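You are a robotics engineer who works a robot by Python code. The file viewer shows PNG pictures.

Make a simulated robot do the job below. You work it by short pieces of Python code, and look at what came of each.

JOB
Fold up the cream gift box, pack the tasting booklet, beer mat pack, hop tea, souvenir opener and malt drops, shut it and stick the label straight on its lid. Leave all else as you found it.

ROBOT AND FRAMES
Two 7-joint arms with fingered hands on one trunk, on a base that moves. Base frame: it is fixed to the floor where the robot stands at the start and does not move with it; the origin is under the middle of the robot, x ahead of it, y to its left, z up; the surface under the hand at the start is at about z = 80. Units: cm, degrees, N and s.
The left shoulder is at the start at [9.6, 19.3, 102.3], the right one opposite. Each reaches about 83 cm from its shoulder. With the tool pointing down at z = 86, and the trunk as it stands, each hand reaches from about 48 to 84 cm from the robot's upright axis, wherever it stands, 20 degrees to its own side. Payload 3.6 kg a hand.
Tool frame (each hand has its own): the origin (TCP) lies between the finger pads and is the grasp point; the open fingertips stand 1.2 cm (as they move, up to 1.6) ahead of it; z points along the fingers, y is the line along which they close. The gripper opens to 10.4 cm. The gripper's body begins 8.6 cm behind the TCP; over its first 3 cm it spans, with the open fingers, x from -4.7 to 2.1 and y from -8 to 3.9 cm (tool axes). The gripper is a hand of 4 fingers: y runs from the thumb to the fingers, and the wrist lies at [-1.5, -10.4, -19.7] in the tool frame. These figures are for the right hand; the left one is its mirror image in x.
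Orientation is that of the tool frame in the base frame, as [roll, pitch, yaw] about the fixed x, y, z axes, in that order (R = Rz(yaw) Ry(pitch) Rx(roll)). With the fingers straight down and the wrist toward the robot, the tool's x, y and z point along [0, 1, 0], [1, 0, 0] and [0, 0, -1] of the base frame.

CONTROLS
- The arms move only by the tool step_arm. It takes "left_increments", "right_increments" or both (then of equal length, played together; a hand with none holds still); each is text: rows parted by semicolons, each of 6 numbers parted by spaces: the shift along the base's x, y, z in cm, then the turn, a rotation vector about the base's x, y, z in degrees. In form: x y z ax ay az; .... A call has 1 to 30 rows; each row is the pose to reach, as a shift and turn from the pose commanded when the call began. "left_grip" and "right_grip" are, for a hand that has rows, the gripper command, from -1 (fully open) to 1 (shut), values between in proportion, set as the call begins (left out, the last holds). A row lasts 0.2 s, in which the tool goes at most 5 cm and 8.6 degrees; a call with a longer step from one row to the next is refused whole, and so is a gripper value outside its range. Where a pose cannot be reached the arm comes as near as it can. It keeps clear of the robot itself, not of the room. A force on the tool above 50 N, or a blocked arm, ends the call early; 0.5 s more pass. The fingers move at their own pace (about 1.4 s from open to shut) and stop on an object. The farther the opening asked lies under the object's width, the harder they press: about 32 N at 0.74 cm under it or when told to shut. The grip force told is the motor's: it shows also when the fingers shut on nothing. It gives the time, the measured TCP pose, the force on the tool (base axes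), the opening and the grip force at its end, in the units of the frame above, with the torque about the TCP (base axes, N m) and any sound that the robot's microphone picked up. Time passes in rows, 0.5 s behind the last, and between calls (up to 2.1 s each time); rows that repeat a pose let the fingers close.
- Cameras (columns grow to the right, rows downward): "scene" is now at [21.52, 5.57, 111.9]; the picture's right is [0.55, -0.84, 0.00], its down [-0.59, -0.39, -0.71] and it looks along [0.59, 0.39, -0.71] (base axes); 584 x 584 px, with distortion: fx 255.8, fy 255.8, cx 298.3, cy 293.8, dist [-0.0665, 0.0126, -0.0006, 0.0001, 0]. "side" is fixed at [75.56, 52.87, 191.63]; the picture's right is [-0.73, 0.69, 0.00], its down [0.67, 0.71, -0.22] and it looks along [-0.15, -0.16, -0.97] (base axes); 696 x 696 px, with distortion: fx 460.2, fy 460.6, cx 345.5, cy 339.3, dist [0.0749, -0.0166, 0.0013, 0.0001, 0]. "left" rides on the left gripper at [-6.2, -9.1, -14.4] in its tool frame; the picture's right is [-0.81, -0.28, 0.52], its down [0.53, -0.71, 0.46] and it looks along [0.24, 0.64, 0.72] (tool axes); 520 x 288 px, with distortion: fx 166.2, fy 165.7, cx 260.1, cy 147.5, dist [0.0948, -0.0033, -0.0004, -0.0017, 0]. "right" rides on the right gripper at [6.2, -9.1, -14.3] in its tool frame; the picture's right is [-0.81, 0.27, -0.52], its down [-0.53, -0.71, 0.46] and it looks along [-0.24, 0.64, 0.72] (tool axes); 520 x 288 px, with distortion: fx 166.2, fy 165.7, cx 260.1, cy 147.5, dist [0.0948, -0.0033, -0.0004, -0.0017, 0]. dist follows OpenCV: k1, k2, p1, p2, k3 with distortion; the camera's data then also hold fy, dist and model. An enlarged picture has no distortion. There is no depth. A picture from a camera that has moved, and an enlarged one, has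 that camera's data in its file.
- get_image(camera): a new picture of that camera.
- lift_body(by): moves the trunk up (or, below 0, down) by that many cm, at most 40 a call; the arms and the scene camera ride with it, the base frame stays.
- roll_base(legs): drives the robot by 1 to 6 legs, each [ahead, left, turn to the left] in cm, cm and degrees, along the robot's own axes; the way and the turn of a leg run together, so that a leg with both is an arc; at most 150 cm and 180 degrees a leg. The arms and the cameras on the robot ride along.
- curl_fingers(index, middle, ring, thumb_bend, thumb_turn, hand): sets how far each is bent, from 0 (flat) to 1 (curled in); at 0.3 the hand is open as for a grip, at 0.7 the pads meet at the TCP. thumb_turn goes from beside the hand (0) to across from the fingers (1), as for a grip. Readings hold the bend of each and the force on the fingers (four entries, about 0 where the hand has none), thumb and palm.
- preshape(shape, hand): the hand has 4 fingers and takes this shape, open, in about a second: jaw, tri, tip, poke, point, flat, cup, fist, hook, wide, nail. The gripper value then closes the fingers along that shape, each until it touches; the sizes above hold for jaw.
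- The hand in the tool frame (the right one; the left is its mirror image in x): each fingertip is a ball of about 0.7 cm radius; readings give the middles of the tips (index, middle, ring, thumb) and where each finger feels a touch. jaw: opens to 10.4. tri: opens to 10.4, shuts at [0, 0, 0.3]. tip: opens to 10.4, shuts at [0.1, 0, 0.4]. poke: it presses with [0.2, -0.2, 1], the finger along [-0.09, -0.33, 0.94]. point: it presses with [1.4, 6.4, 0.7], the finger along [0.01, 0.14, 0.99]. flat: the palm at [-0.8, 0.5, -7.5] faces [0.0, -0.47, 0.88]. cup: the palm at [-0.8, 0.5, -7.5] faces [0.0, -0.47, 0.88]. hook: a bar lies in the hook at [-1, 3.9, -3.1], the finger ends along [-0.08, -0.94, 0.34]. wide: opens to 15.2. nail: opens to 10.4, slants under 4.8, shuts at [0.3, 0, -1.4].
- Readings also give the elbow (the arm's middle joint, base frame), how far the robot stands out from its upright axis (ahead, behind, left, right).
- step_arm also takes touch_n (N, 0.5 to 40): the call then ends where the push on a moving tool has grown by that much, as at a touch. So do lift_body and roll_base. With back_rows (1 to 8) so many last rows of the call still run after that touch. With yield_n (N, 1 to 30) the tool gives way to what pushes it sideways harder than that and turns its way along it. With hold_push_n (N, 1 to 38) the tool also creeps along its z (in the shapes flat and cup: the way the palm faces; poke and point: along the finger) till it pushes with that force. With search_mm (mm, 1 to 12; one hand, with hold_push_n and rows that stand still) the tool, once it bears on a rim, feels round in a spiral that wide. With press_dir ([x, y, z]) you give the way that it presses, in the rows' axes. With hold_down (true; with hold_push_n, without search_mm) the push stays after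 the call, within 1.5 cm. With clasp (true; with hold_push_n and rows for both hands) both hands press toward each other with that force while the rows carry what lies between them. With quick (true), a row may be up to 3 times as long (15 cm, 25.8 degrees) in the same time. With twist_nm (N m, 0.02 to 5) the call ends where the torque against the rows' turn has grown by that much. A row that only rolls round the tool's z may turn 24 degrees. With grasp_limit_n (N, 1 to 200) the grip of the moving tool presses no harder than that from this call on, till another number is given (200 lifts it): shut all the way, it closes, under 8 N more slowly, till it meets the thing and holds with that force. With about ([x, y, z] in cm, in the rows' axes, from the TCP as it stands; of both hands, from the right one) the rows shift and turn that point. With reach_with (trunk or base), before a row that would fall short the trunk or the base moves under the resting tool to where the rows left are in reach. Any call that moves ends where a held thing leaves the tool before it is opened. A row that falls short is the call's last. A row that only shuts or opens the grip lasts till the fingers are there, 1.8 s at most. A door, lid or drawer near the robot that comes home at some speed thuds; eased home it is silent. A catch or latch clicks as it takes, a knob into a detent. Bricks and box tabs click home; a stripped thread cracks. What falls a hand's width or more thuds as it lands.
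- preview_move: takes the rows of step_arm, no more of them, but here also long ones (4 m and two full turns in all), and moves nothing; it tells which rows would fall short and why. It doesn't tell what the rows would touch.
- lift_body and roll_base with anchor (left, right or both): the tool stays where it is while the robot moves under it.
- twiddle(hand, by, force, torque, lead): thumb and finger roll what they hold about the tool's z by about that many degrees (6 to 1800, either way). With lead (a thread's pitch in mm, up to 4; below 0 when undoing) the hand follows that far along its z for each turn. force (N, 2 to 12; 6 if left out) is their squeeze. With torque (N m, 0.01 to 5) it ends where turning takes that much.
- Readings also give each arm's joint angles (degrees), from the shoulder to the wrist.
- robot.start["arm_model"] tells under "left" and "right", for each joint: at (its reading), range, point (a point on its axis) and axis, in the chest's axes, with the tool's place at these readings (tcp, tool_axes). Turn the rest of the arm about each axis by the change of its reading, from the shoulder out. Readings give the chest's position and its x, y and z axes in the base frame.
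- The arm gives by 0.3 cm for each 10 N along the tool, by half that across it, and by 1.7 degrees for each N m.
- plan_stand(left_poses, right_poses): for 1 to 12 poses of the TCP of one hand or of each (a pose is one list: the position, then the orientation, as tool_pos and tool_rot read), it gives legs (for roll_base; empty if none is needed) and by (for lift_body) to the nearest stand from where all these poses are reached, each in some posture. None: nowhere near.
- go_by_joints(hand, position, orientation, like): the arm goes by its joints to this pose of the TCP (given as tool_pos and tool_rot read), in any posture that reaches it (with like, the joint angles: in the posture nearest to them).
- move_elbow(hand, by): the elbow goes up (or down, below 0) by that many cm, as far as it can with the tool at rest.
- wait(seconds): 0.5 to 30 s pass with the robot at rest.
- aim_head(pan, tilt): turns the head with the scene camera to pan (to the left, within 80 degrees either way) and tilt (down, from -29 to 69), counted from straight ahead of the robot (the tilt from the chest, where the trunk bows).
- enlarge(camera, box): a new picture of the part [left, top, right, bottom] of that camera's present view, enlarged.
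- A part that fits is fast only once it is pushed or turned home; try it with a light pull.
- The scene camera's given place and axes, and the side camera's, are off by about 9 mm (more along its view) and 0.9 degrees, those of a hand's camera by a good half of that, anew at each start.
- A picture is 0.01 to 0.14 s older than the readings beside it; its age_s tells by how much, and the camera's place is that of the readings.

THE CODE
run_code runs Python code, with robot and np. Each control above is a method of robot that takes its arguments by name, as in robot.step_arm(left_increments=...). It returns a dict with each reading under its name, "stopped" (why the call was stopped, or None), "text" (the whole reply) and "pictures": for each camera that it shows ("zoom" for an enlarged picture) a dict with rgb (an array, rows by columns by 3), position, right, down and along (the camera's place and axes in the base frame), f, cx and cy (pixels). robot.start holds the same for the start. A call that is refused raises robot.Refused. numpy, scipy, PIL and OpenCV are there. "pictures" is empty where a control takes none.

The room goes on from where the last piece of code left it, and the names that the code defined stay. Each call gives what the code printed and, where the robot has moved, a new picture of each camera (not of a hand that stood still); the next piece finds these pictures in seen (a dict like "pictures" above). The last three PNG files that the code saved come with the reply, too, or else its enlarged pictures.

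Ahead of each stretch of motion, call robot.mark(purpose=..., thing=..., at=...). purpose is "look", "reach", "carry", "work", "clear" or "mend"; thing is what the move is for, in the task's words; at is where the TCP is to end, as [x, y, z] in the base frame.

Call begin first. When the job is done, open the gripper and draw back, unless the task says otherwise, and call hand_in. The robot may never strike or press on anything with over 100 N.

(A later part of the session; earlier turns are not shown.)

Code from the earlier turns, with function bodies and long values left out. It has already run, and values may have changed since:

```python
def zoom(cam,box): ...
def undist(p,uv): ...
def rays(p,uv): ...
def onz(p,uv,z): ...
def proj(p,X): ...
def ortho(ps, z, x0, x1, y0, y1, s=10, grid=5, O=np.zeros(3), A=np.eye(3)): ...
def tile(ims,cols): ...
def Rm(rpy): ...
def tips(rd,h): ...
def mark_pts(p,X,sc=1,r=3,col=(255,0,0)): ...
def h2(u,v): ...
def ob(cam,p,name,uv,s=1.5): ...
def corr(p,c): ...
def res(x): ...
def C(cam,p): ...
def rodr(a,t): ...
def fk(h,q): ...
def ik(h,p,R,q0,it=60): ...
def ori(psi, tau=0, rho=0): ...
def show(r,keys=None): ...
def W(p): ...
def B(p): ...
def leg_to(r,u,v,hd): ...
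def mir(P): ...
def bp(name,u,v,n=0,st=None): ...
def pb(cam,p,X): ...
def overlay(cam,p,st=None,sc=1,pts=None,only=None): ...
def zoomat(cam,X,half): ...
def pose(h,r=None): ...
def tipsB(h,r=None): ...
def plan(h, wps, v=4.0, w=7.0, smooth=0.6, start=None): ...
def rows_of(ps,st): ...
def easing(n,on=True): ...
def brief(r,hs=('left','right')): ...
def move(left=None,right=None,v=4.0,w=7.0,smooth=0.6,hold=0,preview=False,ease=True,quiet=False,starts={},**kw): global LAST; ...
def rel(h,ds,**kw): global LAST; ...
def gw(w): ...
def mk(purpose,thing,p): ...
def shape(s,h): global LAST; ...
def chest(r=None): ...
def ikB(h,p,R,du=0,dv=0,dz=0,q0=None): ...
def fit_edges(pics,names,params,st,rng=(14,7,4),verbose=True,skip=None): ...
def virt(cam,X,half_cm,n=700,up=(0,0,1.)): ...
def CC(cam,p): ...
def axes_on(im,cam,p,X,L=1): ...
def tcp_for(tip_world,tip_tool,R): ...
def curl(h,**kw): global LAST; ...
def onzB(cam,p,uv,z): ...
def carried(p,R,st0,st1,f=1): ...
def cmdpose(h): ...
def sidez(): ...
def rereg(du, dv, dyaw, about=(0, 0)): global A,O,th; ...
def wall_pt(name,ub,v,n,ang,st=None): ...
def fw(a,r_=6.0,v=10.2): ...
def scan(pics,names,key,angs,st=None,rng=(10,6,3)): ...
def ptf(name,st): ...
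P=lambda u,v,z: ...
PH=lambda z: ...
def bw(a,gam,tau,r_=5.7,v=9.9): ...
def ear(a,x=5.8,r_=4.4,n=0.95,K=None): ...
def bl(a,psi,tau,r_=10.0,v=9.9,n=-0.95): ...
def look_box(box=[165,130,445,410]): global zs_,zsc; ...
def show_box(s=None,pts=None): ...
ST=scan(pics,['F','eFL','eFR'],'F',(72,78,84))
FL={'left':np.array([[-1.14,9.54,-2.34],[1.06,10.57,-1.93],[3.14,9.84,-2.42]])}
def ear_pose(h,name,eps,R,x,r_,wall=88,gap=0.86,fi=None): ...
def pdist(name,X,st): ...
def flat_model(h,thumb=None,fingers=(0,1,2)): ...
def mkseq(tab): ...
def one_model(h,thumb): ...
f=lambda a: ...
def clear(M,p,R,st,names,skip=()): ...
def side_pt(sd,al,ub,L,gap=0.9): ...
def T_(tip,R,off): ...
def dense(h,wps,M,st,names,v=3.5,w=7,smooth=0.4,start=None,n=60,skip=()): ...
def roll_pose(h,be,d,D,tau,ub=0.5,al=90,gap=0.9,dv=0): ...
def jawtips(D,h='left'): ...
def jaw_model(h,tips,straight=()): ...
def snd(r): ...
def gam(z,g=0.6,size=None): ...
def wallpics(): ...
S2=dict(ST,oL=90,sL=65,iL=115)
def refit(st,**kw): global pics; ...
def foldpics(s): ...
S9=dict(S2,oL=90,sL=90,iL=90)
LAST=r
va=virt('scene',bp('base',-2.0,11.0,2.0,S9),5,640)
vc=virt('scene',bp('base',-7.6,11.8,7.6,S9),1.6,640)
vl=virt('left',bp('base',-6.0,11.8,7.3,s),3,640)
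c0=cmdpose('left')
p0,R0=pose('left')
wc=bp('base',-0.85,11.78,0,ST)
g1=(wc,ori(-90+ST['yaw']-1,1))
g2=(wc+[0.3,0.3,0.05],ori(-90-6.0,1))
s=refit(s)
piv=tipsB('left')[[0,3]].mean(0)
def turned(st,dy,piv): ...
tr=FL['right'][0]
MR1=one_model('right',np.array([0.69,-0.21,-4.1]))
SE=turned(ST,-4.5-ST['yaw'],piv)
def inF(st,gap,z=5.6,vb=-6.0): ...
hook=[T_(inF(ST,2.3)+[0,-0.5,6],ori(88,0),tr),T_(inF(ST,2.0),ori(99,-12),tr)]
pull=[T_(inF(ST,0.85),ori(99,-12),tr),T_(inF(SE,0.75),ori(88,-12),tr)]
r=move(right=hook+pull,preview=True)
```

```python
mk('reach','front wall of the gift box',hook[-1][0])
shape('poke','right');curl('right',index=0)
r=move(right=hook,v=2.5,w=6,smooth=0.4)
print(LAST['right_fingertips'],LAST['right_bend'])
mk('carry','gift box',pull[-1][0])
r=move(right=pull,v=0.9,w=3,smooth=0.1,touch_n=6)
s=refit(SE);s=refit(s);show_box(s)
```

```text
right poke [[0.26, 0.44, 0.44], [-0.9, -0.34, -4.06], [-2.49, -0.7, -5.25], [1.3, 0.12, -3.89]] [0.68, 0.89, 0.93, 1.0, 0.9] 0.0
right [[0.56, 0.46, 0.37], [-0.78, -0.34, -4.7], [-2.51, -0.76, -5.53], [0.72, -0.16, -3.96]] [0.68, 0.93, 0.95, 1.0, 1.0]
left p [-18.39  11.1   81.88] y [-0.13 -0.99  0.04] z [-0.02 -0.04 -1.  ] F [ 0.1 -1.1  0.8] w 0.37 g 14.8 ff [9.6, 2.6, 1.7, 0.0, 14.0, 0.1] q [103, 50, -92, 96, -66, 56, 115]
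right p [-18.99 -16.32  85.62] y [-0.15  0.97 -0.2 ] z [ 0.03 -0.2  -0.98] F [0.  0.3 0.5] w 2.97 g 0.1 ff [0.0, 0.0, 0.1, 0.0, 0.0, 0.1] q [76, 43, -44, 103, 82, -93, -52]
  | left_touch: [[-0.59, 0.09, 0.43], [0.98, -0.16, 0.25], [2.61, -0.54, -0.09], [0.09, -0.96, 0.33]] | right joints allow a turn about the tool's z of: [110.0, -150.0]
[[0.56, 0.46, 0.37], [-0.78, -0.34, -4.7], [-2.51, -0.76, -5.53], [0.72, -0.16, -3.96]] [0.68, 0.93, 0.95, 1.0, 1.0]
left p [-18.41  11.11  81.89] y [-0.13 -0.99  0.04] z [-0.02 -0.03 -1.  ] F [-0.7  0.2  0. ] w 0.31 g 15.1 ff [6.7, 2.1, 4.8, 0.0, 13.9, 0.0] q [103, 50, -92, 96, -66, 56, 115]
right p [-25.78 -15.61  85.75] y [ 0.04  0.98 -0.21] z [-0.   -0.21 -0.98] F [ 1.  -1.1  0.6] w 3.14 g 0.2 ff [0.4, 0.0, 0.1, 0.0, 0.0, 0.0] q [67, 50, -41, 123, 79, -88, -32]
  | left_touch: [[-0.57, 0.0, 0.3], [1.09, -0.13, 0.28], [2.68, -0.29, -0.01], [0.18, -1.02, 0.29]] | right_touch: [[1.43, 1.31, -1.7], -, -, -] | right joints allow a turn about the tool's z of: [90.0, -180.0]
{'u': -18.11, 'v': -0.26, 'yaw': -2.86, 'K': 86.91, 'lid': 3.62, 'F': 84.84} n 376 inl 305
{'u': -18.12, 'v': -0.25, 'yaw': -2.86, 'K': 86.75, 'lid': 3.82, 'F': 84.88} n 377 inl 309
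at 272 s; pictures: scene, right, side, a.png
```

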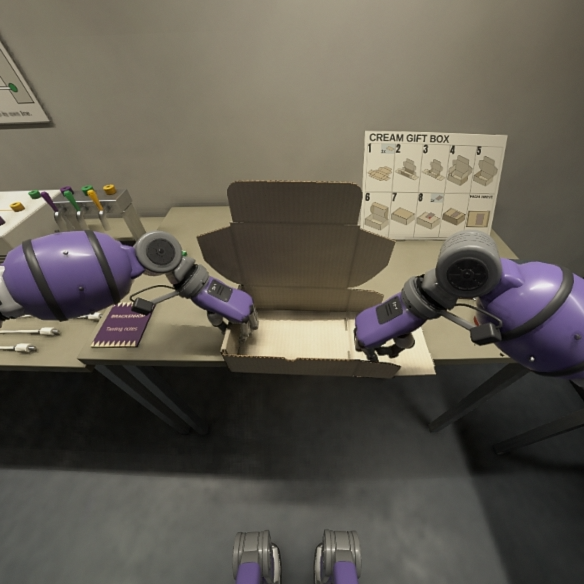

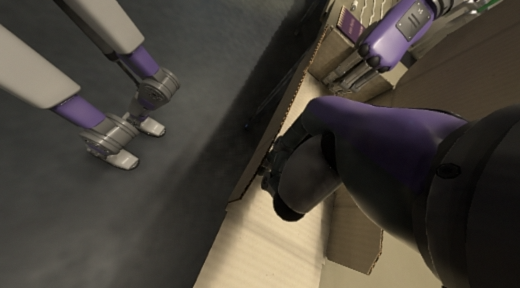

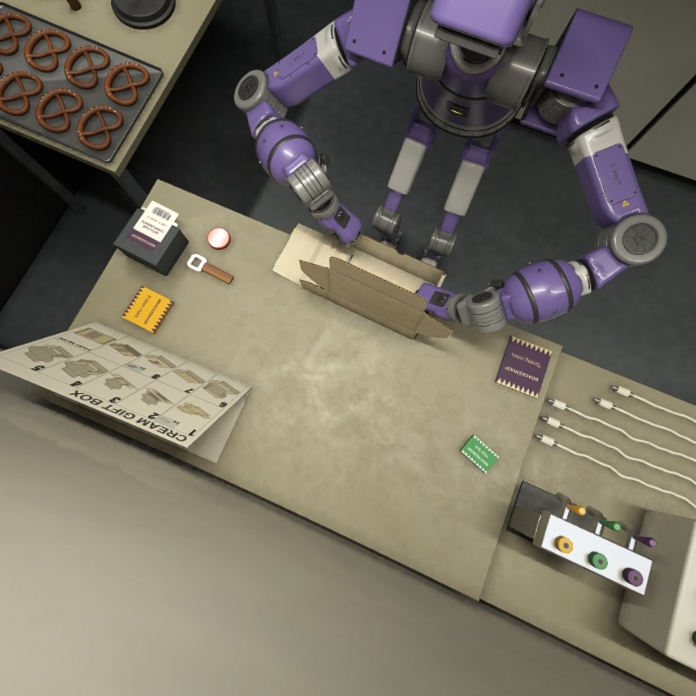

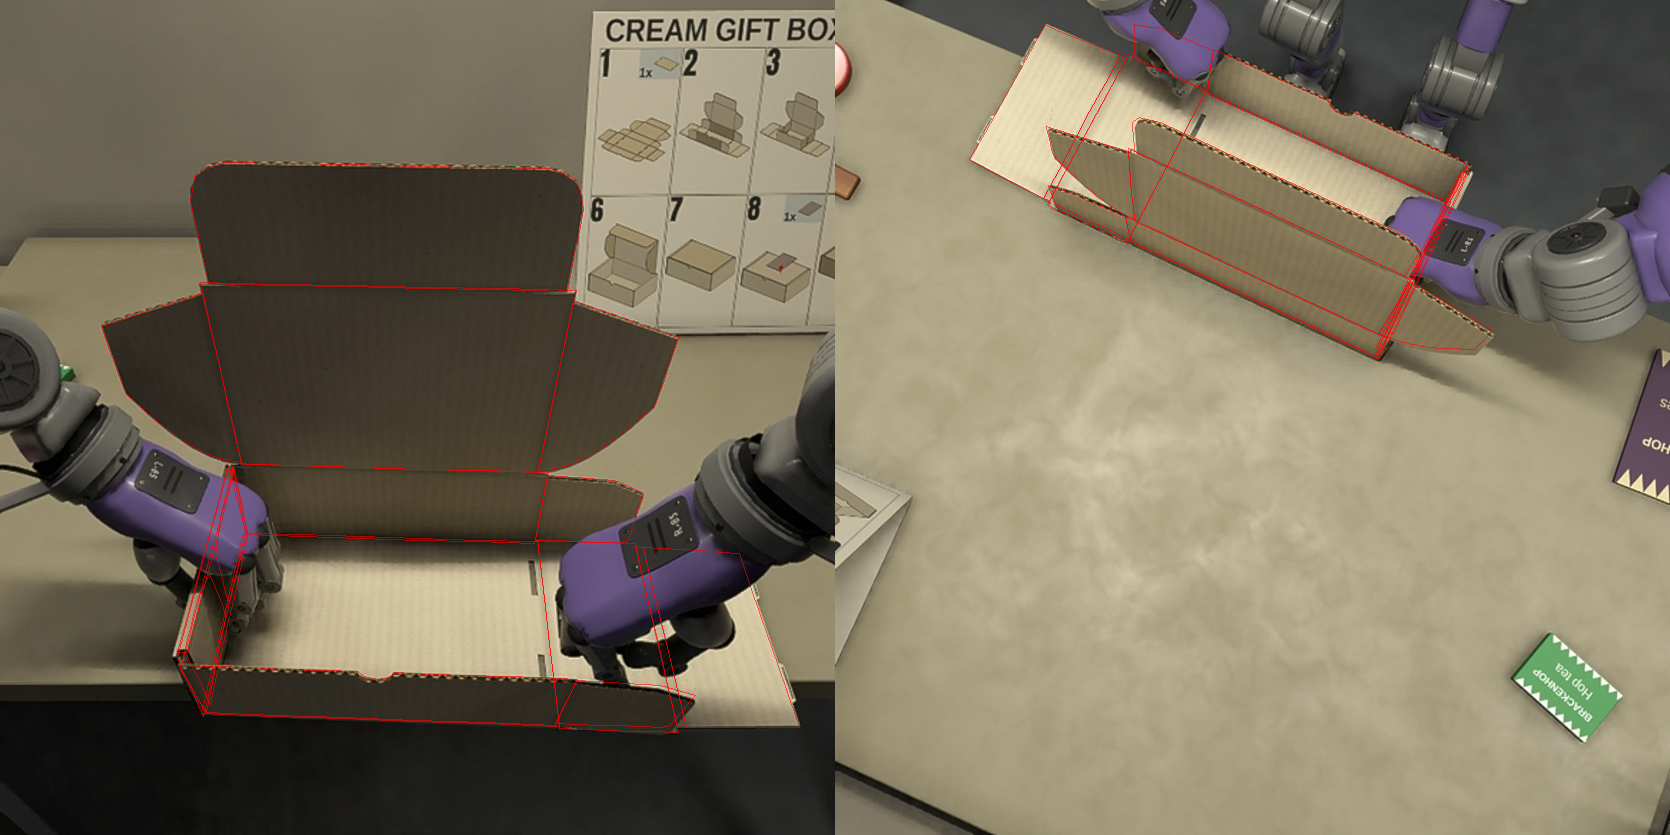

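```python
ST.update({k:s[k] for k in ('u','v','yaw','K','lid','F')});Y=-90+ST['yaw'];YR=90+ST['yaw']
pl,Rl=pose('left');pr,Rr=pose('right')
Rh=ori(Y,0)
Lw=[(pl+[0,0,1.0],Rl),(pl+[-0.3,-0.3,9.0],ori(Y,1)),(np.array([-19.0,4.6,90.6]),Rh),(np.array([-19.0,4.1,81.9]),Rh)]
Rw=[(pr+[0.8,0,1.5],Rr),(pr+[0.5,-3,6.5],Rr),(np.array([-31.0,-26.0,92.0]),ori(80,-15)),(np.array([-35.5,-29.5,88.0]),ori(YR-10,-18))]
MJ9=jaw_model('left',[[-0.6,4.5,.42],[1.15,4.5,.45],[2.7,4.5,0],[0,-4.5,.35]])
dense('left',Lw,MJ9,ST,['oL','iL','sL','F','lid','dL','K'],smooth=0.3)
r=move(left=Lw,right=Rw,preview=True)
if 'every row is in reach' in r['text']:
    mk('reach','floor of the gift box',Lw[-1][0])
    r=rel('left',[(0,0,0.0),(0,0,0.3)],left_grip=gw(7.55),grasp_limit_n=200)
    r=move(left=Lw,right=Rw,v=2.5,smooth=0.3)
    mk('work','hold the gift box down',[-19,4.1,81.3])
    r=rel('left',[(0,0,-0.4),(0,0,-0.8),(0,0,-1.0),(0,0,-1.0),(0,0,-1.0)],hold_push_n=24,hold_down=True)
    curl('right',index=0,middle=0.8,ring=0.8)
    s=refit(ST);show_box(s);print(np.round(tipsB('left'),2).tolist())
```

```text
{'oL': (0.3, 'palm', 0.0), 'iL': (-0.0, 'palm', 0.0), 'sL': (-0.0, 'palm', 0.0), 'F': (4.8, 'palm', 1.0), 'lid': (3.6, 'wrist', 0.75), 'dL': (2.5, 'wrist', 0.0), 'K': (4.4, 'palm', 0.0)}
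7 rows: every row is in reach
left fingertips at the last pose, as now bent (base frame): [[38.5, 36.3, 81.6], [40.2, 36.9, 81.6], [41.6, 37.6, 82.0], [38.6, 38.3, 81.7]]
right fingertips at the last pose, as now bent (base frame): [[36.8, -0.1, 87.2], [38.0, 0.8, 92.5], [39.7, 0.9, 93.4], [36.6, 0.3, 91.8]]
left p [-18.49  11.1   82.21] y [-0.13 -0.99  0.04] z [-0.02 -0.03 -1.  ] F [ 0.7 -0.1  0.3] w 7.53 g 0.1 ff [0.1, 0.0, 0.1, 0.0, 0.0, 0.0] q [103, 50, -92, 96, -66, 56, 115]
  | left joints allow a turn about the tool's z of: [310.0, -30.0]
left p [-18.96   4.22  81.97] y [-0.06 -1.   -0.  ] z [ 0.  0. -1.] F [ 0.2 -0.7  0.9] w 7.53 g 0.0 ff [0.0, 0.0, 0.0, 0.0, 0.0, 0.0] q [106, 42, -95, 100, -78, 48, 135]
right p [-35.21 -29.51  88.12] y [ 0.21  0.93 -0.3 ] z [-0.07 -0.3  -0.95] F [ 0.6  0.1 -0.1] w 6.84 g 0.0 ff [0.0, 0.0, 0.0, 0.1, 0.0, 0.0] q [44, 100, -31, 137, 97, -56, -39]
  | left joints allow a turn about the tool's z of: [330.0, -20.0] | right joints allow a turn about the tool's z of: [10.0, -200.0]
left p [-19.12   4.04  81.42] y [-0.06 -1.    0.01] z [ 0.   -0.01 -1.  ] F [-4.1  2.2 24.5] w 7.7 g 0.1 ff [0.4, 12.9, 0.1, 0.0, 10.4, 0.0] q [104, 42, -95, 100, -78, 48, 134]
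  | left_mean force: [-3.35, 0.76, 26.12] | left_touch: [[-0.95, 4.98, 1.0], [0.95, 4.33, 1.06], -, [-0.28, -5.23, 1.09]] | right_mean force: [0.15, 0.14, 0.21] | left joints allow a turn about the tool's z of: [330.0, -20.0]
right [[1.05, 9.62, -2.52], [-0.87, -1.02, -3.41], [-2.43, -1.28, -4.06], [0.71, -0.35, -3.94]] [0.01, 0.87, 0.88, 1.0, 1.0]
{'u': -18.27, 'v': -0.16, 'yaw': -3.91, 'K': 86.78, 'lid': 3.91, 'F': 84.55} n 389 inl 332
[[-19.76, -0.32, 81.04], [-18.1, -0.26, 81.13], [-16.3, -0.59, 81.4], [-18.66, 8.63, 81.18]]
at 281 s; pictures: scene, right, left, side, a.png
```

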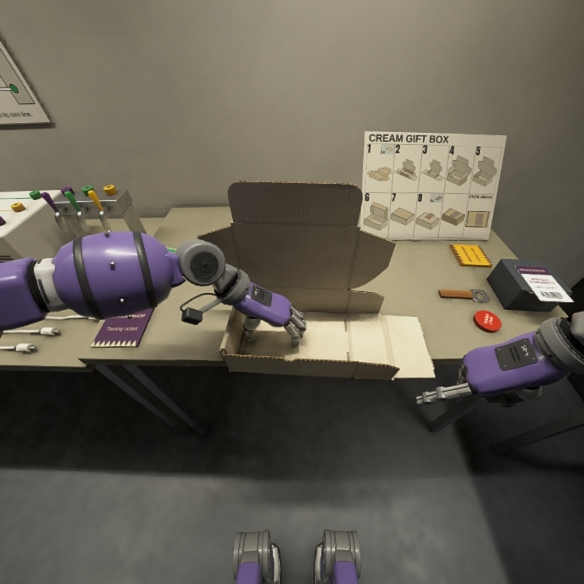

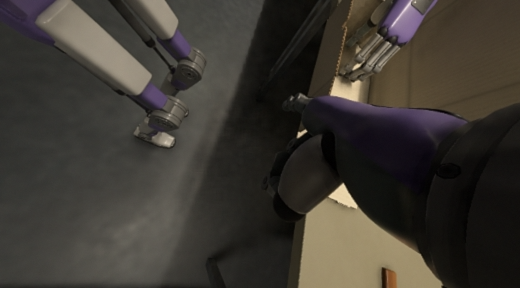

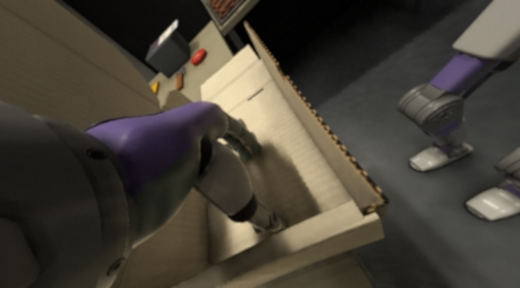

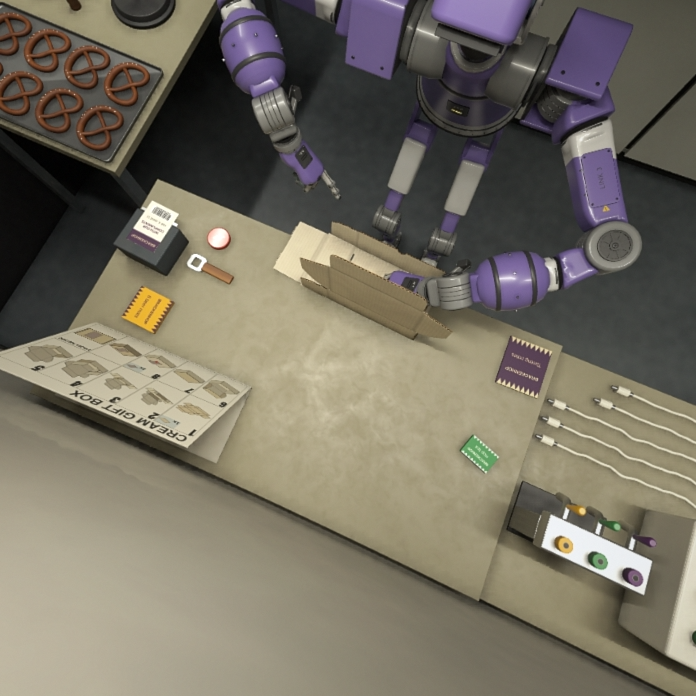

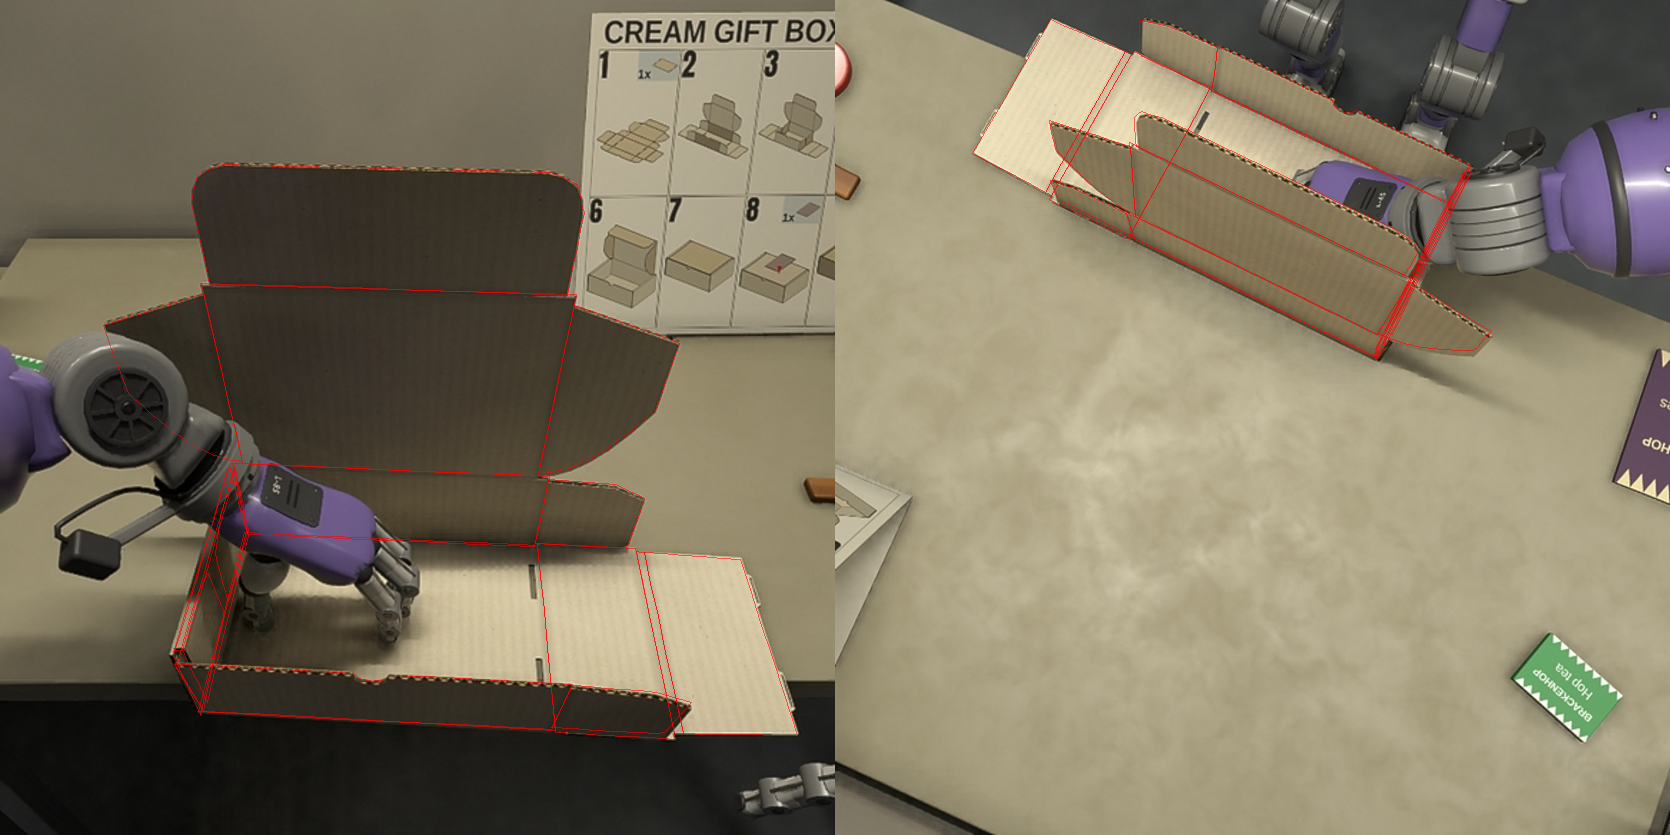

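```python
ST.update({k:s[k] for k in ('u','v','yaw','K','lid','F')});Y=-90+ST['yaw'];YR=90+ST['yaw']
MR1=jaw_model('right',LAST['right_fingertips'],straight=(0,))
def earseq(name,tab,wall):
    q=[]
    for eps,psi,tau,x,r_ in tab:
        p,R,k=ear_pose('right',name,eps,ori(psi,tau),x,r_,wall=wall,fi=0);q.append((p,R))
        print('  ',eps,np.round(p,1),clear(MR1,p,R,dict(ST,**{name:max(eps,0)},**({'eFR':91} if name=='eKR' else {})),['eFR','eKR','dR','F','tab'],skip=[(name,'f0_0'),(name,'f0_1')]))
    return q
fe=earseq('eFR',[(-14,YR-10,-18,5.6,3.6),(15,YR-10,-18,5.6,3.6),(40,YR-8,-18,5.6,3.6),(62,YR-4,-18,5.6,3.6),(84,YR,-18,5.5,3.4),(106,YR+4,-18,5.4,3.2),(120,YR+7,-18,5.3,3.1),(130,YR+9,-18,5.3,3.1)],87)
fo=earseq('eFR',[(106,YR+4,-18,5.4,3.2),(72,YR,-18,6.0,3.6)],87)
f=lambda a:(YR-2-32*a,-20+2*a)
ke=earseq('eKR',[(-10,*f(0),5.6,3.5),(15,*f(0),5.6,3.5),(40,*f(.07),5.6,3.5),(62,*f(.23),5.5,3.5),(84,*f(.46),5.3,3.4),(106,*f(.71),5.2,3.2),(120,*f(.89),5.1,3.1),(131,*f(1),5.0,3.1)],87)
def bl(u,v,z): p=bp('base',u,v,0,ST);p[2]=z;return p
ka=[T_(bl(0.4,-19.7,84.4),ori(YR,-19),tr),T_(bl(6.4,-21.3,84.2),ori(YR-2,-20),tr),T_(bl(9.6,-20.7,84.0),ori(YR-2,-20),tr),ke[0]]
dense('right',ka,MR1,dict(ST,eFR=91),['eKR','dR','tab'],start=fo[-1])
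r=move(right=fe+fo+ka+ke[1:],preview=True)
```

```text
-14 [-30.9 -26.2  84.5] {'eFR': '1.1 f0_3', 'eKR': '14.5 palm', 'dR': '14.8 palm', 'F': '4.7 f0_0', 'tab': '2.7 f0_0'}
   15 [-28.1 -26.8  84.6] {'eFR': '0.1 f0_2', 'eKR': '12.1 palm', 'dR': '12.4 palm', 'F': '4.8 f0_0', 'tab': '2.8 f0_0'}
   40 [-25.4 -26.2  84.7] {'eFR': '0.6 f0_2', 'eKR': '9.6 palm', 'dR': '9.8 palm', 'F': '4.9 f0_0', 'tab': '2.9 f0_0'}
   62 [-23.  -24.9  84.8] {'eFR': '0.9 f0_2', 'eKR': '7.5 c2', 'dR': '7.3 palm', 'F': '4.9 f0_0', 'tab': '3.0 f0_0'}
   84 [-21.4 -23.   84.6] {'eFR': '1.1 f0_2', 'eKR': '5.8 c2', 'dR': '5.4 palm', 'F': '4.8 f0_0', 'tab': '2.9 f0_0'}
   106 [-20.5 -20.9  84.5] {'eFR': '1.2 f0_2', 'eKR': '5.2 palm', 'dR': '4.4 palm', 'F': '4.7 f0_0', 'tab': '2.7 f0_0'}
   120 [-20.3 -19.5  84.3] {'eFR': '1.2 f0_2', 'eKR': '5.2 palm', 'dR': '4.0 wrist', 'F': '4.3 f0_0', 'tab': '2.5 f0_0'}
   130 [-20.3 -18.6  84.3] {'eFR': '1.1 f0_2', 'eKR': '5.4 palm', 'dR': '3.5 wrist', 'F': '3.9 f0_0', 'tab': '2.5 f0_0'}
   106 [-20.5 -20.9  84.5] {'eFR': '1.2 f0_2', 'eKR': '5.2 palm', 'dR': '4.4 palm', 'F': '4.7 f0_0', 'tab': '2.7 f0_0'}
   72 [-21.4 -24.3  84.9] {'eFR': '1.0 f0_2', 'eKR': '5.9 c2', 'dR': '5.8 palm', 'F': '5.3 f0_0', 'tab': '3.1 f0_0'}
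   -10 [ -9.5 -27.8  84.7] {'eFR': '11.0 f0_0', 'eKR': '0.6 f0_3', 'dR': '4.4 palm', 'F': '17.9 f0_0', 'tab': '2.6 f0_0'}
   15 [-11.9 -27.9  84.8] {'eFR': '9.1 f0_0', 'eKR': '0.0 f0_2', 'dR': '4.4 palm', 'F': '15.7 f0_0', 'tab': '2.7 f0_0'}
   40 [-14.6 -26.9  84.9] {'eFR': '6.8 f0_0', 'eKR': '0.5 f0_2', 'dR': '3.9 palm', 'F': '13.2 f0_0', 'tab': '2.8 f0_0'}
   62 [-16.9 -25.3  85. ] {'eFR': '4.7 f0_0', 'eKR': '0.8 f0_2', 'dR': '3.1 palm', 'F': '11.3 f0_0', 'tab': '2.9 f0_0'}
   84 [-18.7 -23.1  84.8] {'eFR': '3.0 f0_0', 'eKR': '1.0 f0_2', 'dR': '2.7 palm', 'F': '10.1 f0_3', 'tab': '2.8 f0_0'}
   106 [-19.9 -20.7  84.5] {'eFR': '2.2 f0_3', 'eKR': '1.1 f0_2', 'dR': '2.6 palm', 'F': '8.8 palm', 'tab': '2.6 f0_0'}
   120 [-20.4 -19.1  84.4] {'eFR': '1.7 f0_5', 'eKR': '1.2 f0_2', 'dR': '2.6 palm', 'F': '8.2 palm', 'tab': '2.5 f0_0'}
   131 [-20.3 -18.   84.3] {'eFR': '1.8 f0_6', 'eKR': '1.2 f0_2', 'dR': '2.4 palm', 'F': '8.1 thumb', 'tab': '2.5 f0_0'}
{'eKR': (0.5, 'f0_3', 0.98), 'dR': (4.4, 'palm', 1.0), 'tab': (2.6, 'f0_0', 0.97)}
19 rows: every row is in reach
right fingertips at the last pose, as now bent (base frame): [[47.9, 26.0, 83.5], [47.4, 16.1, 87.7], [48.9, 15.7, 88.4], [46.1, 17.3, 88.1]]
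at 281 s; pictures: scene, side
```

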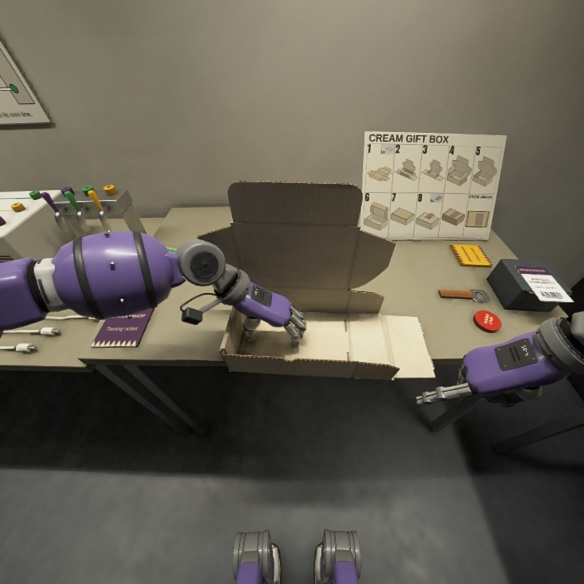

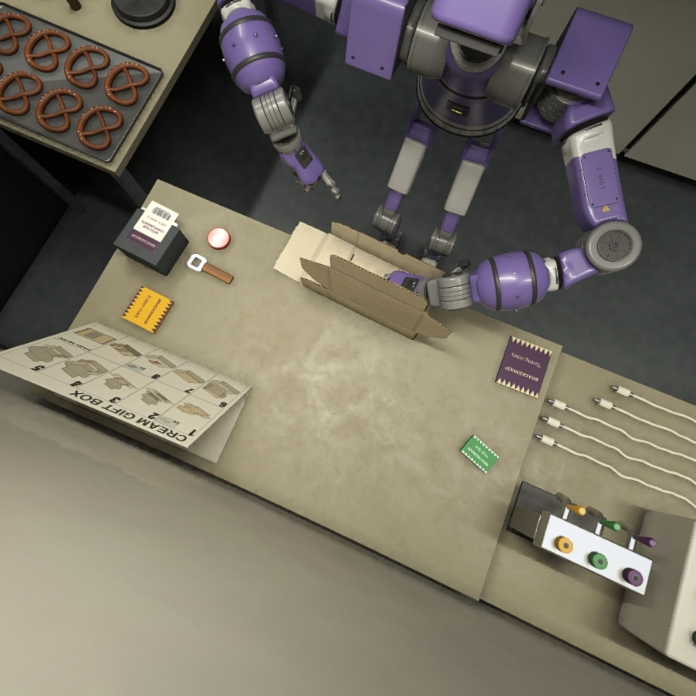

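```python
mk('reach','front-right ear of the gift box',fe[0][0])
r=move(right=[(fe[0][0]+[-1.5,-0.5,0.3],fe[0][1]),fe[0]],v=2.5,smooth=0.4)
mk('work','front-right ear of the gift box',fe[-1][0])
r=move(right=fe[1:],v=1.5,w=5,smooth=0.3)
pics=look_box()
s=fit_edges(pics,['F'],['F'],dict(ST,F=86),rng=(6,3))
s=scan(pics,['eFR'],'eFR',[124,130,136,142],st=s);show_box(s);print(tipsB('right')[0])
```

```text
left p [-18.91   4.09  81.42] y [-0.05 -1.    0.  ] z [ 0.01 -0.   -1.  ] F [-2.3  1.1 23.3] w 7.65 g 4.7 ff [5.0, 8.4, 0.1, 0.0, 10.5, 0.0] q [104, 42, -95, 100, -78, 48, 134]
right p [-30.91 -26.17  84.28] y [ 0.23  0.92 -0.32] z [-0.08 -0.3  -0.95] F [0.7 0.4 0. ] w 8.48 g 0.1 ff [0.1, 0.1, 0.0, 0.0, 0.0, 0.0] q [48, 73, -29, 130, 81, -76, -30]
  | left_touch: [[-1.03, 4.9, 1.08], [0.9, 4.33, 1.04], -, [-0.26, -5.14, 1.13]] | right joints allow a turn about the tool's z of: [30.0, -190.0]
left p [-18.89   4.08  81.39] y [-0.05 -1.    0.01] z [ 0.   -0.01 -1.  ] F [-1.9  1.1 23.2] w 7.23 g 0.5 ff [4.8, 8.5, 0.1, 0.0, 10.5, 0.1] q [104, 42, -95, 99, -78, 48, 134]
right p [-20.35 -18.65  84.29] y [-0.09  0.95 -0.31] z [ 0.03 -0.31 -0.95] F [-0.  -1.3  1.2] w 8.32 g 0.8 ff [1.1, 0.0, 0.0, 0.1, 0.0, 0.0] q [72, 44, -42, 107, 76, -95, -48]
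  | left_touch: [[-0.98, 4.89, 1.11], [0.83, 4.26, 1.06], -, [-0.33, -5.13, 1.06]] | right_touch: [[1.7, 10.13, -1.97], -, -, -] | right joints allow a turn about the tool's z of: [110.0, -150.0]
{'F': 86.3} n 58 inl 37
eFR 130.2 inliers 32
[-22.47367812  -9.28481539  83.41856557]
at 286 s; pictures: scene, right, left, side, a.png
```

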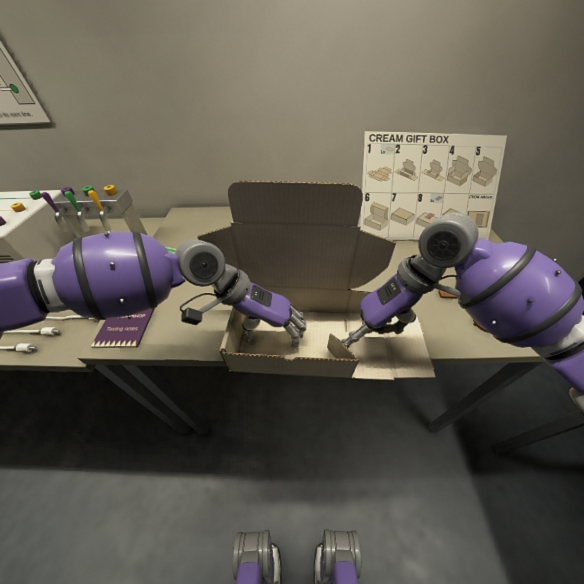

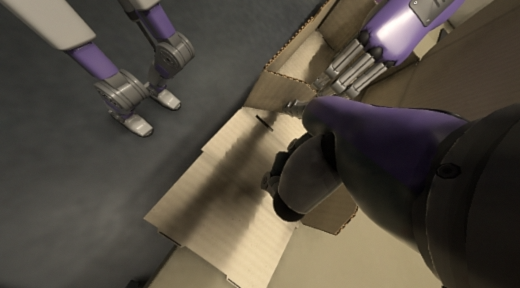

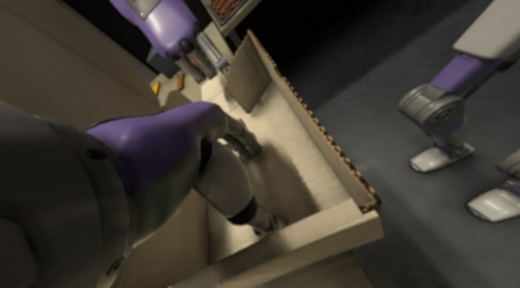

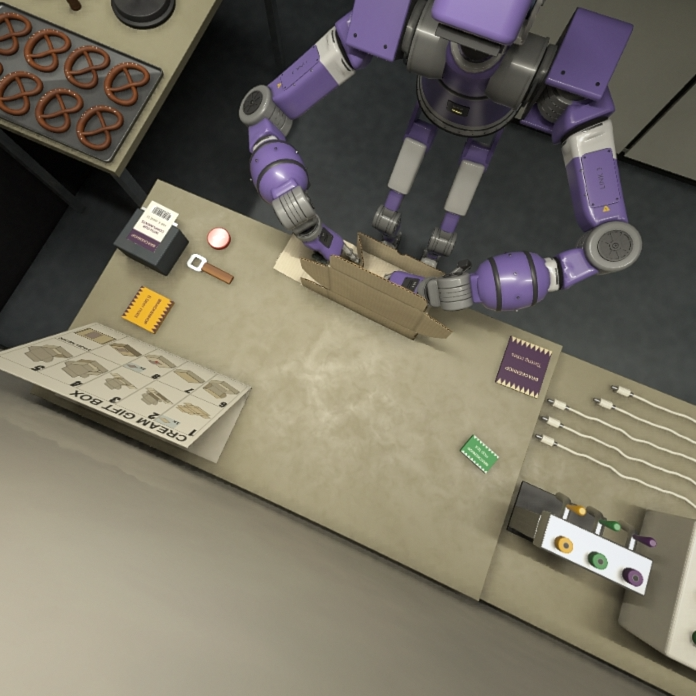

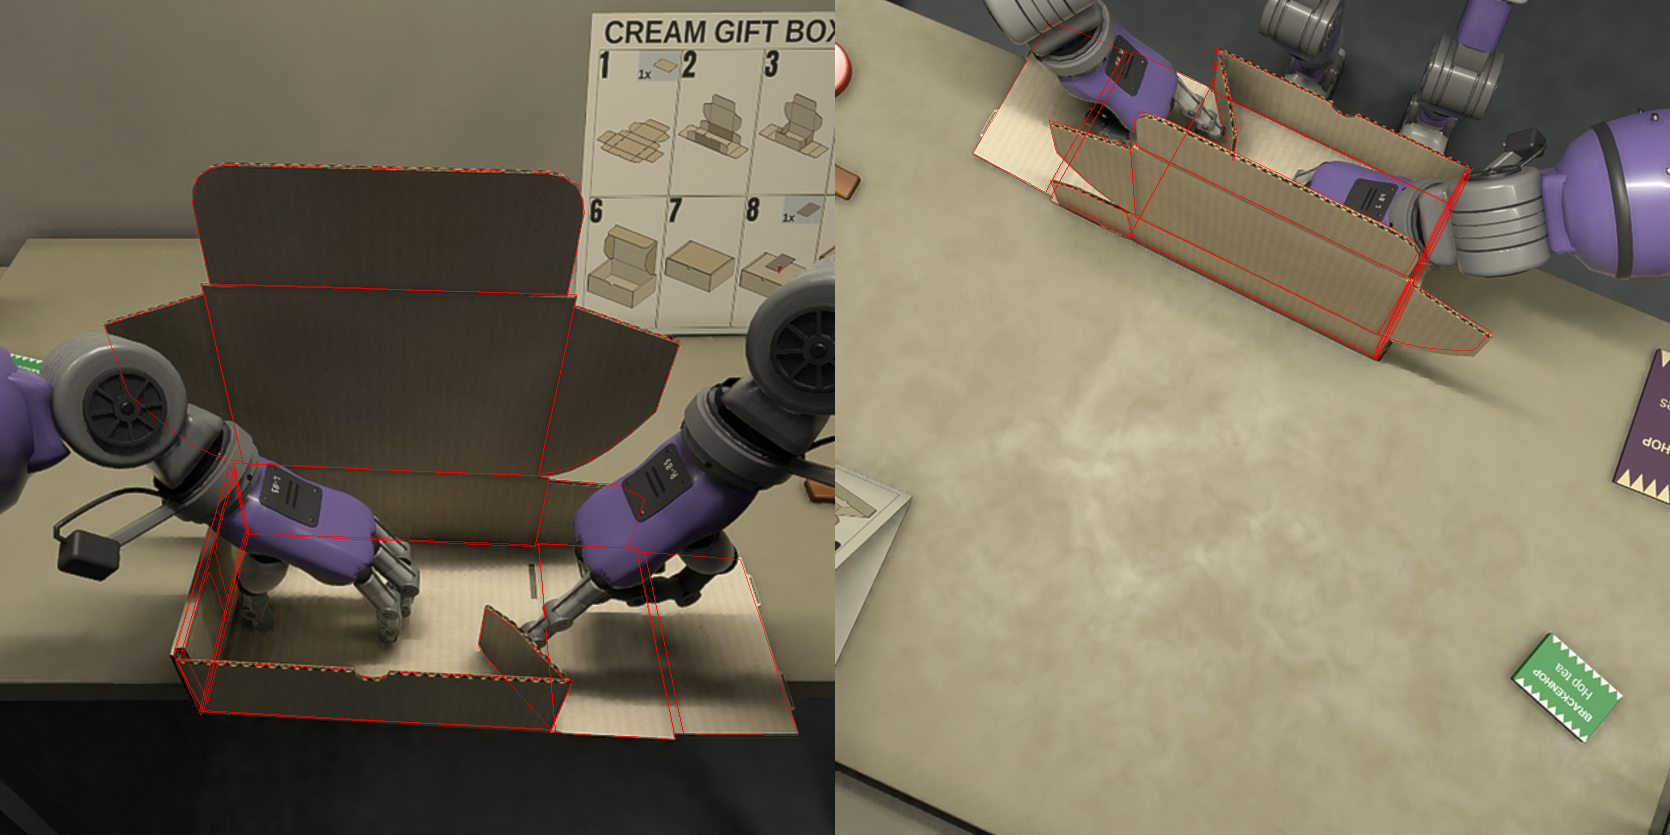

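```python
fe2=earseq('eFR',[(138,YR+11,-18,5.3,3.1)],87)
r=move(right=fe2,v=1.0,starts={'right':fe[-1]})
pics=look_box();s=scan(pics,['eFR'],'eFR',[134,140],st=s)
ke=earseq('eKR',[(-12,*f(0),5.6,3.5),(15,*f(0),5.6,3.5),(40,*f(.07),5.6,3.5),(62,*f(.23),5.5,3.5),(84,*f(.46),5.3,3.4),(106,*f(.71),5.2,3.2),(122,*f(.89),5.1,3.1),(136,*f(1),5.0,3.1)],87)
ka[-1]=ke[0]
mk('reach','back-right ear of the gift box',ke[0][0])
r=move(right=[(*fo[0],1.6),(*fo[1],2.0)]+ka,v=3.0,smooth=0.4,starts={'right':fe2[-1]})
pics=look_box();s=scan(pics,['eFR'],'eFR',[84,90,96],st=s);ST.update(F=s['F'],eFR=s['eFR'])
if not r.get('stopped') and 80<s['eFR']<97:
    mk('work','back-right ear of the gift box',ke[-1][0])
    r=move(right=ke[1:],v=1.5,w=5,smooth=0.3)
    pics=look_box()
    s=fit_edges(pics,['K','lid','tuck','dR'],['K','lid'],s,rng=(15,8,3))
    s=scan(pics,['eKR'],'eKR',[126,132,138,144],st=s)
show_box(s)
```

```text
138 [-20.3 -17.9  84.3] {'eFR': '1.1 f0_2', 'eKR': '5.6 palm', 'dR': '3.2 wrist', 'F': '3.4 f0_0', 'tab': '2.5 f0_0'}
left p [-18.89   4.08  81.39] y [-0.05 -1.    0.01] z [ 0.   -0.01 -1.  ] F [-2.4  0.6 23.6] w 7.23 g 0.4 ff [4.6, 8.4, 0.0, 0.0, 10.5, 0.0] q [104, 42, -95, 99, -78, 48, 134]
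right p [-20.23 -18.06  84.24] y [-0.12  0.94 -0.31] z [ 0.04 -0.3  -0.95] F [ 0.3 -0.   0.2] w 8.54 g 0.7 ff [1.3, 0.0, 0.0, 0.0, 0.0, 0.1] q [72, 43, -43, 107, 76, -96, -49]
  | left_touch: [[-1.04, 4.89, 1.07], [0.93, 4.3, 1.1], -, [-0.28, -5.2, 1.08]] | right_touch: [[2.03, 10.32, -2.55], -, -, -] | right joints allow a turn about the tool's z of: [110.0, -150.0]
eFR 142.2 inliers 26
   -12 [ -9.3 -27.7  84.7] {'eFR': '11.2 f0_0', 'eKR': '0.7 f0_3', 'dR': '4.4 palm', 'F': '18.0 f0_0', 'tab': '2.6 f0_0'}
   15 [-11.9 -27.9  84.8] {'eFR': '9.1 f0_0', 'eKR': '0.0 f0_2', 'dR': '4.4 palm', 'F': '15.7 f0_0', 'tab': '2.7 f0_0'}
   40 [-14.6 -26.9  84.9] {'eFR': '6.8 f0_0', 'eKR': '0.5 f0_2', 'dR': '3.9 palm', 'F': '13.2 f0_0', 'tab': '2.8 f0_0'}
   62 [-16.9 -25.3  85. ] {'eFR': '4.7 f0_0', 'eKR': '0.8 f0_2', 'dR': '3.1 palm', 'F': '11.3 f0_0', 'tab': '2.9 f0_0'}
   84 [-18.7 -23.1  84.8] {'eFR': '3.0 f0_0', 'eKR': '1.0 f0_2', 'dR': '2.7 palm', 'F': '10.1 f0_3', 'tab': '2.8 f0_0'}
   106 [-19.9 -20.7  84.5] {'eFR': '2.2 f0_3', 'eKR': '1.1 f0_2', 'dR': '2.6 palm', 'F': '8.8 palm', 'tab': '2.6 f0_0'}
   122 [-20.3 -18.9  84.4] {'eFR': '1.7 f0_5', 'eKR': '1.2 f0_2', 'dR': '2.5 palm', 'F': '8.2 palm', 'tab': '2.5 f0_0'}
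   136 [-20.1 -17.6  84.3] {'eFR': '1.9 f0_6', 'eKR': '1.2 f0_2', 'dR': '2.1 palm', 'F': '8.1 thumb', 'tab': '2.5 f0_0'}
left p [-18.89   4.08  81.39] y [-0.05 -1.    0.01] z [ 0.   -0.01 -1.  ] F [-2.2  0.4 23.5] w 7.24 g 0.1 ff [4.6, 8.3, 0.0, 0.1, 10.6, 0.0] q [104, 42, -95, 99, -78, 48, 134]
right p [ -9.35 -27.57  84.72] y [ 0.09  0.93 -0.34] z [-0.03 -0.34 -0.94] F [0.4 0.8 0. ] w 8.46 g 0.1 ff [0.0, 0.0, 0.0, 0.1, 0.0, 0.1] q [84, 39, -41, 74, 72, -96, -63]
  | left_touch: [[-0.94, 4.95, 1.06], [0.93, 4.28, 1.08], -, [-0.27, -5.23, 1.01]] | right joints allow a turn about the tool's z of: [250.0, -70.0]
eFR 94.1 inliers 21
left p [-18.89   4.08  81.38] y [-0.05 -1.    0.01] z [ 0.   -0.01 -1.  ] F [-1.7  0.8 23.2] w 7.24 g 0.7 ff [5.2, 8.3, 0.1, 0.0, 10.2, 0.0] q [104, 42, -95, 99, -78, 48, 134]
right p [-20.08 -17.48  84.3 ] y [ 0.59  0.75 -0.31] z [-0.19 -0.24 -0.95] F [-1.4 -0.7 -0.7] w 8.48 g 0.9 ff [1.3, 0.0, 0.0, 0.1, 0.0, 0.1] q [67, 44, -39, 114, 62, -91, -4]
  | left_touch: [[-1.05, 4.9, 1.12], [0.94, 4.29, 1.11], -, [-0.27, -5.24, 0.97]] | right_touch: [[0.52, 10.45, -2.36], -, -, -] | right joints allow a turn about the tool's z of: [60.0, -180.0]
{'K': 82.16, 'lid': 5.09} n 123 inl 109
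eKR 137.6 inliers 13
at 293 s; pictures: scene, right, side, a.png
```

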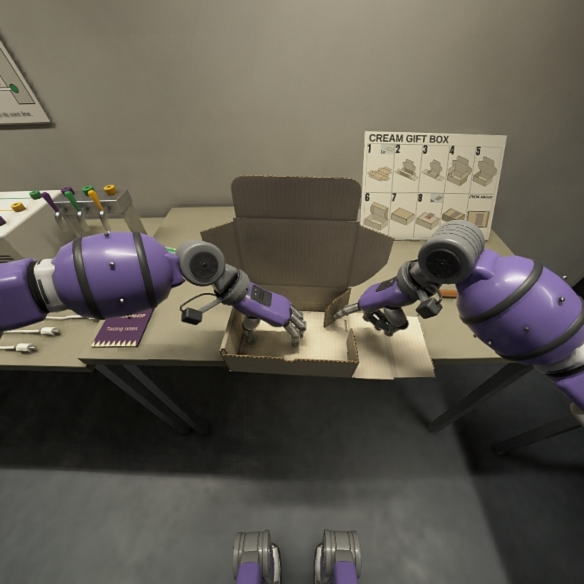

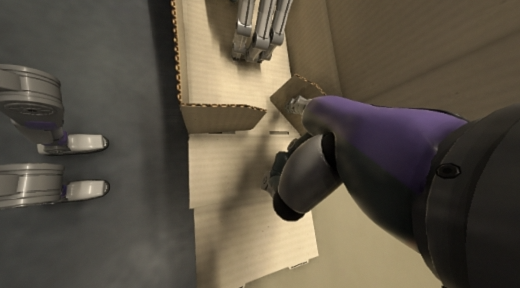

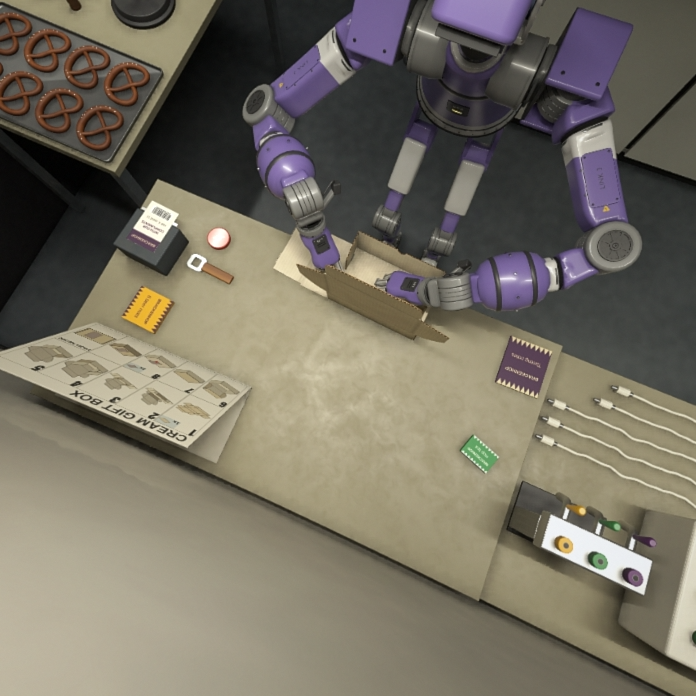

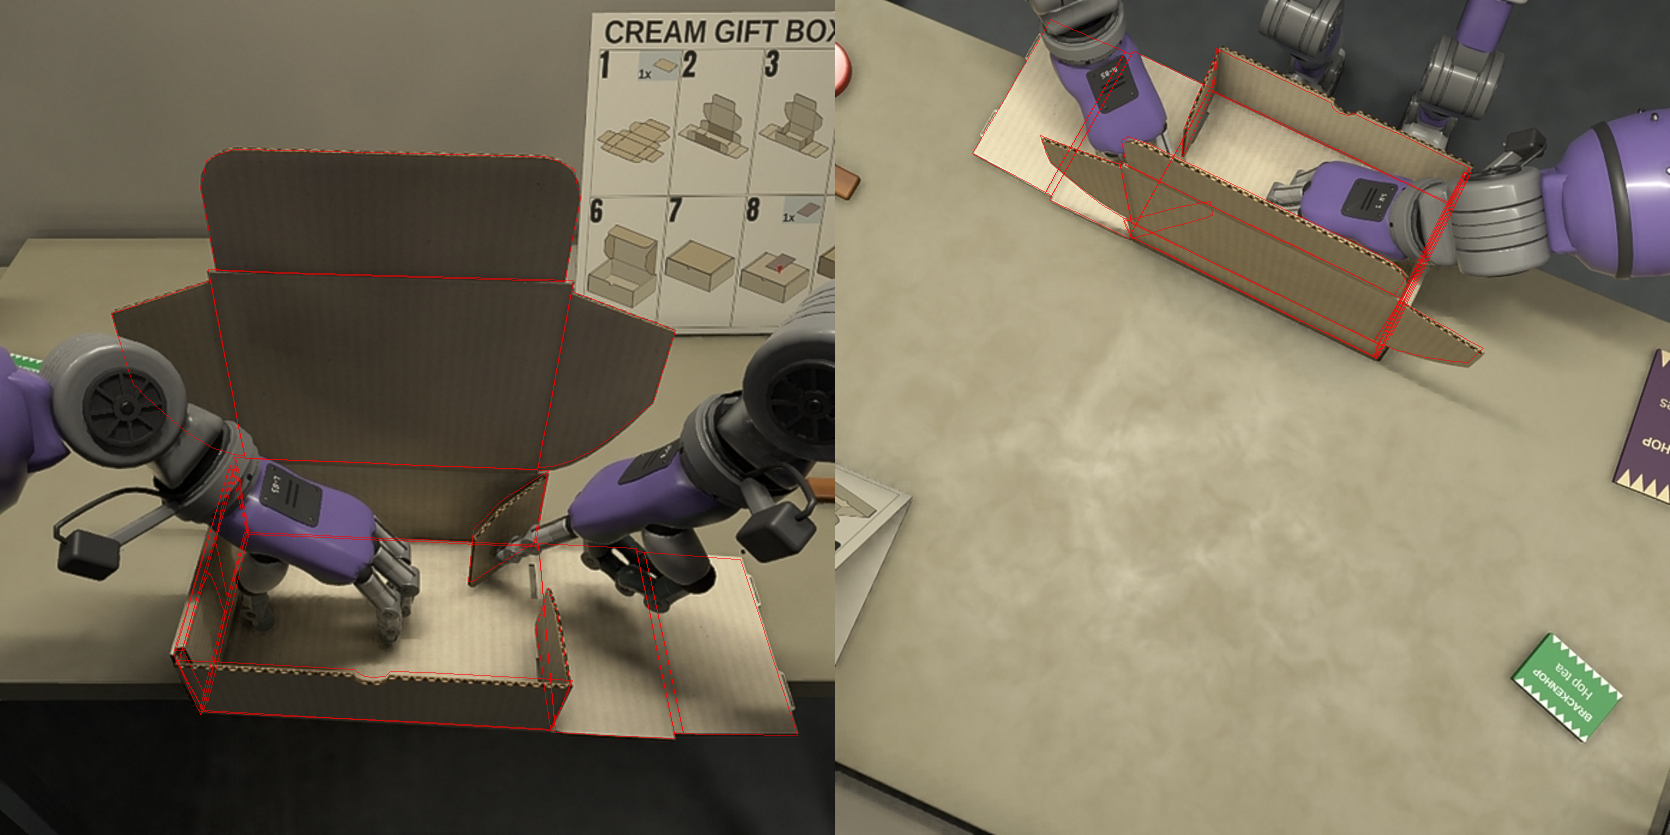

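```python
ko=earseq('eKR',[(110,YR-25,-18,5.6,2.6),(76,YR-17,-16,5.4,2.9)],87)
mk('clear','back-right ear of the gift box',ko[-1][0])
r=move(right=ko,v=1.8,w=5,starts={'right':ke[-1]})
pics=look_box()
s=fit_edges(pics,['K','lid','tuck','dR','F'],['K','lid','F'],s,rng=(12,6,3))
s=scan(pics,['eKR'],'eKR',[84,90,96],st=s)
ST.update({k:s[k] for k in ('K','lid','F','eKR')})
vc=virt('scene',bp('base',-7.6,11.8,7.6,ST),1.6,500);vd=virt('left',bp('base',-5,11.3,1.0,ST),4,500);ve=virt('right',bp('base',0,-11.8,4.0,ST),9,500)
tile([gam(vc,0.5),gam(vd,0.5),overlay('right',ve,ST,only=['eFR','eKR','oR'])],3).save('a.png')
```

```text
110 [-20.3 -20.1  83.9] {'eFR': '1.4 f0_4', 'eKR': '1.2 f0_2', 'dR': '3.0 palm', 'F': '7.9 palm', 'tab': '2.1 f0_0'}
   76 [-18.7 -23.8  83.8] {'eFR': '3.4 f0_0', 'eKR': '1.0 f0_2', 'dR': '3.8 palm', 'F': '10.3 f0_2', 'tab': '2.3 f0_0'}
left p [-18.89   4.08  81.38] y [-0.05 -1.    0.01] z [ 0.   -0.01 -1.  ] F [-1.5  0.5 23.8] w 7.24 g 0.2 ff [4.7, 8.6, 0.0, 0.1, 10.5, 0.0] q [104, 42, -95, 99, -78, 48, 134]
right p [-18.67 -24.    84.07] y [ 0.34  0.9  -0.27] z [-0.1  -0.25 -0.96] F [-0.1  0.5  0. ] w 8.6 g 0.1 ff [0.1, 0.0, 0.0, 0.0, 0.0, 0.0] q [66, 51, -35, 106, 74, -87, -32]
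  | left_touch: [[-0.93, 4.84, 1.11], [0.89, 4.3, 1.12], -, [-0.26, -5.19, 0.96]] | right joints allow a turn about the tool's z of: [90.0, -160.0]
{'K': 80.93, 'lid': 4.67, 'F': 84.2} n 180 inl 157
eKR 91.4 inliers 24
at 295 s; pictures: scene, right, side, a.png
```

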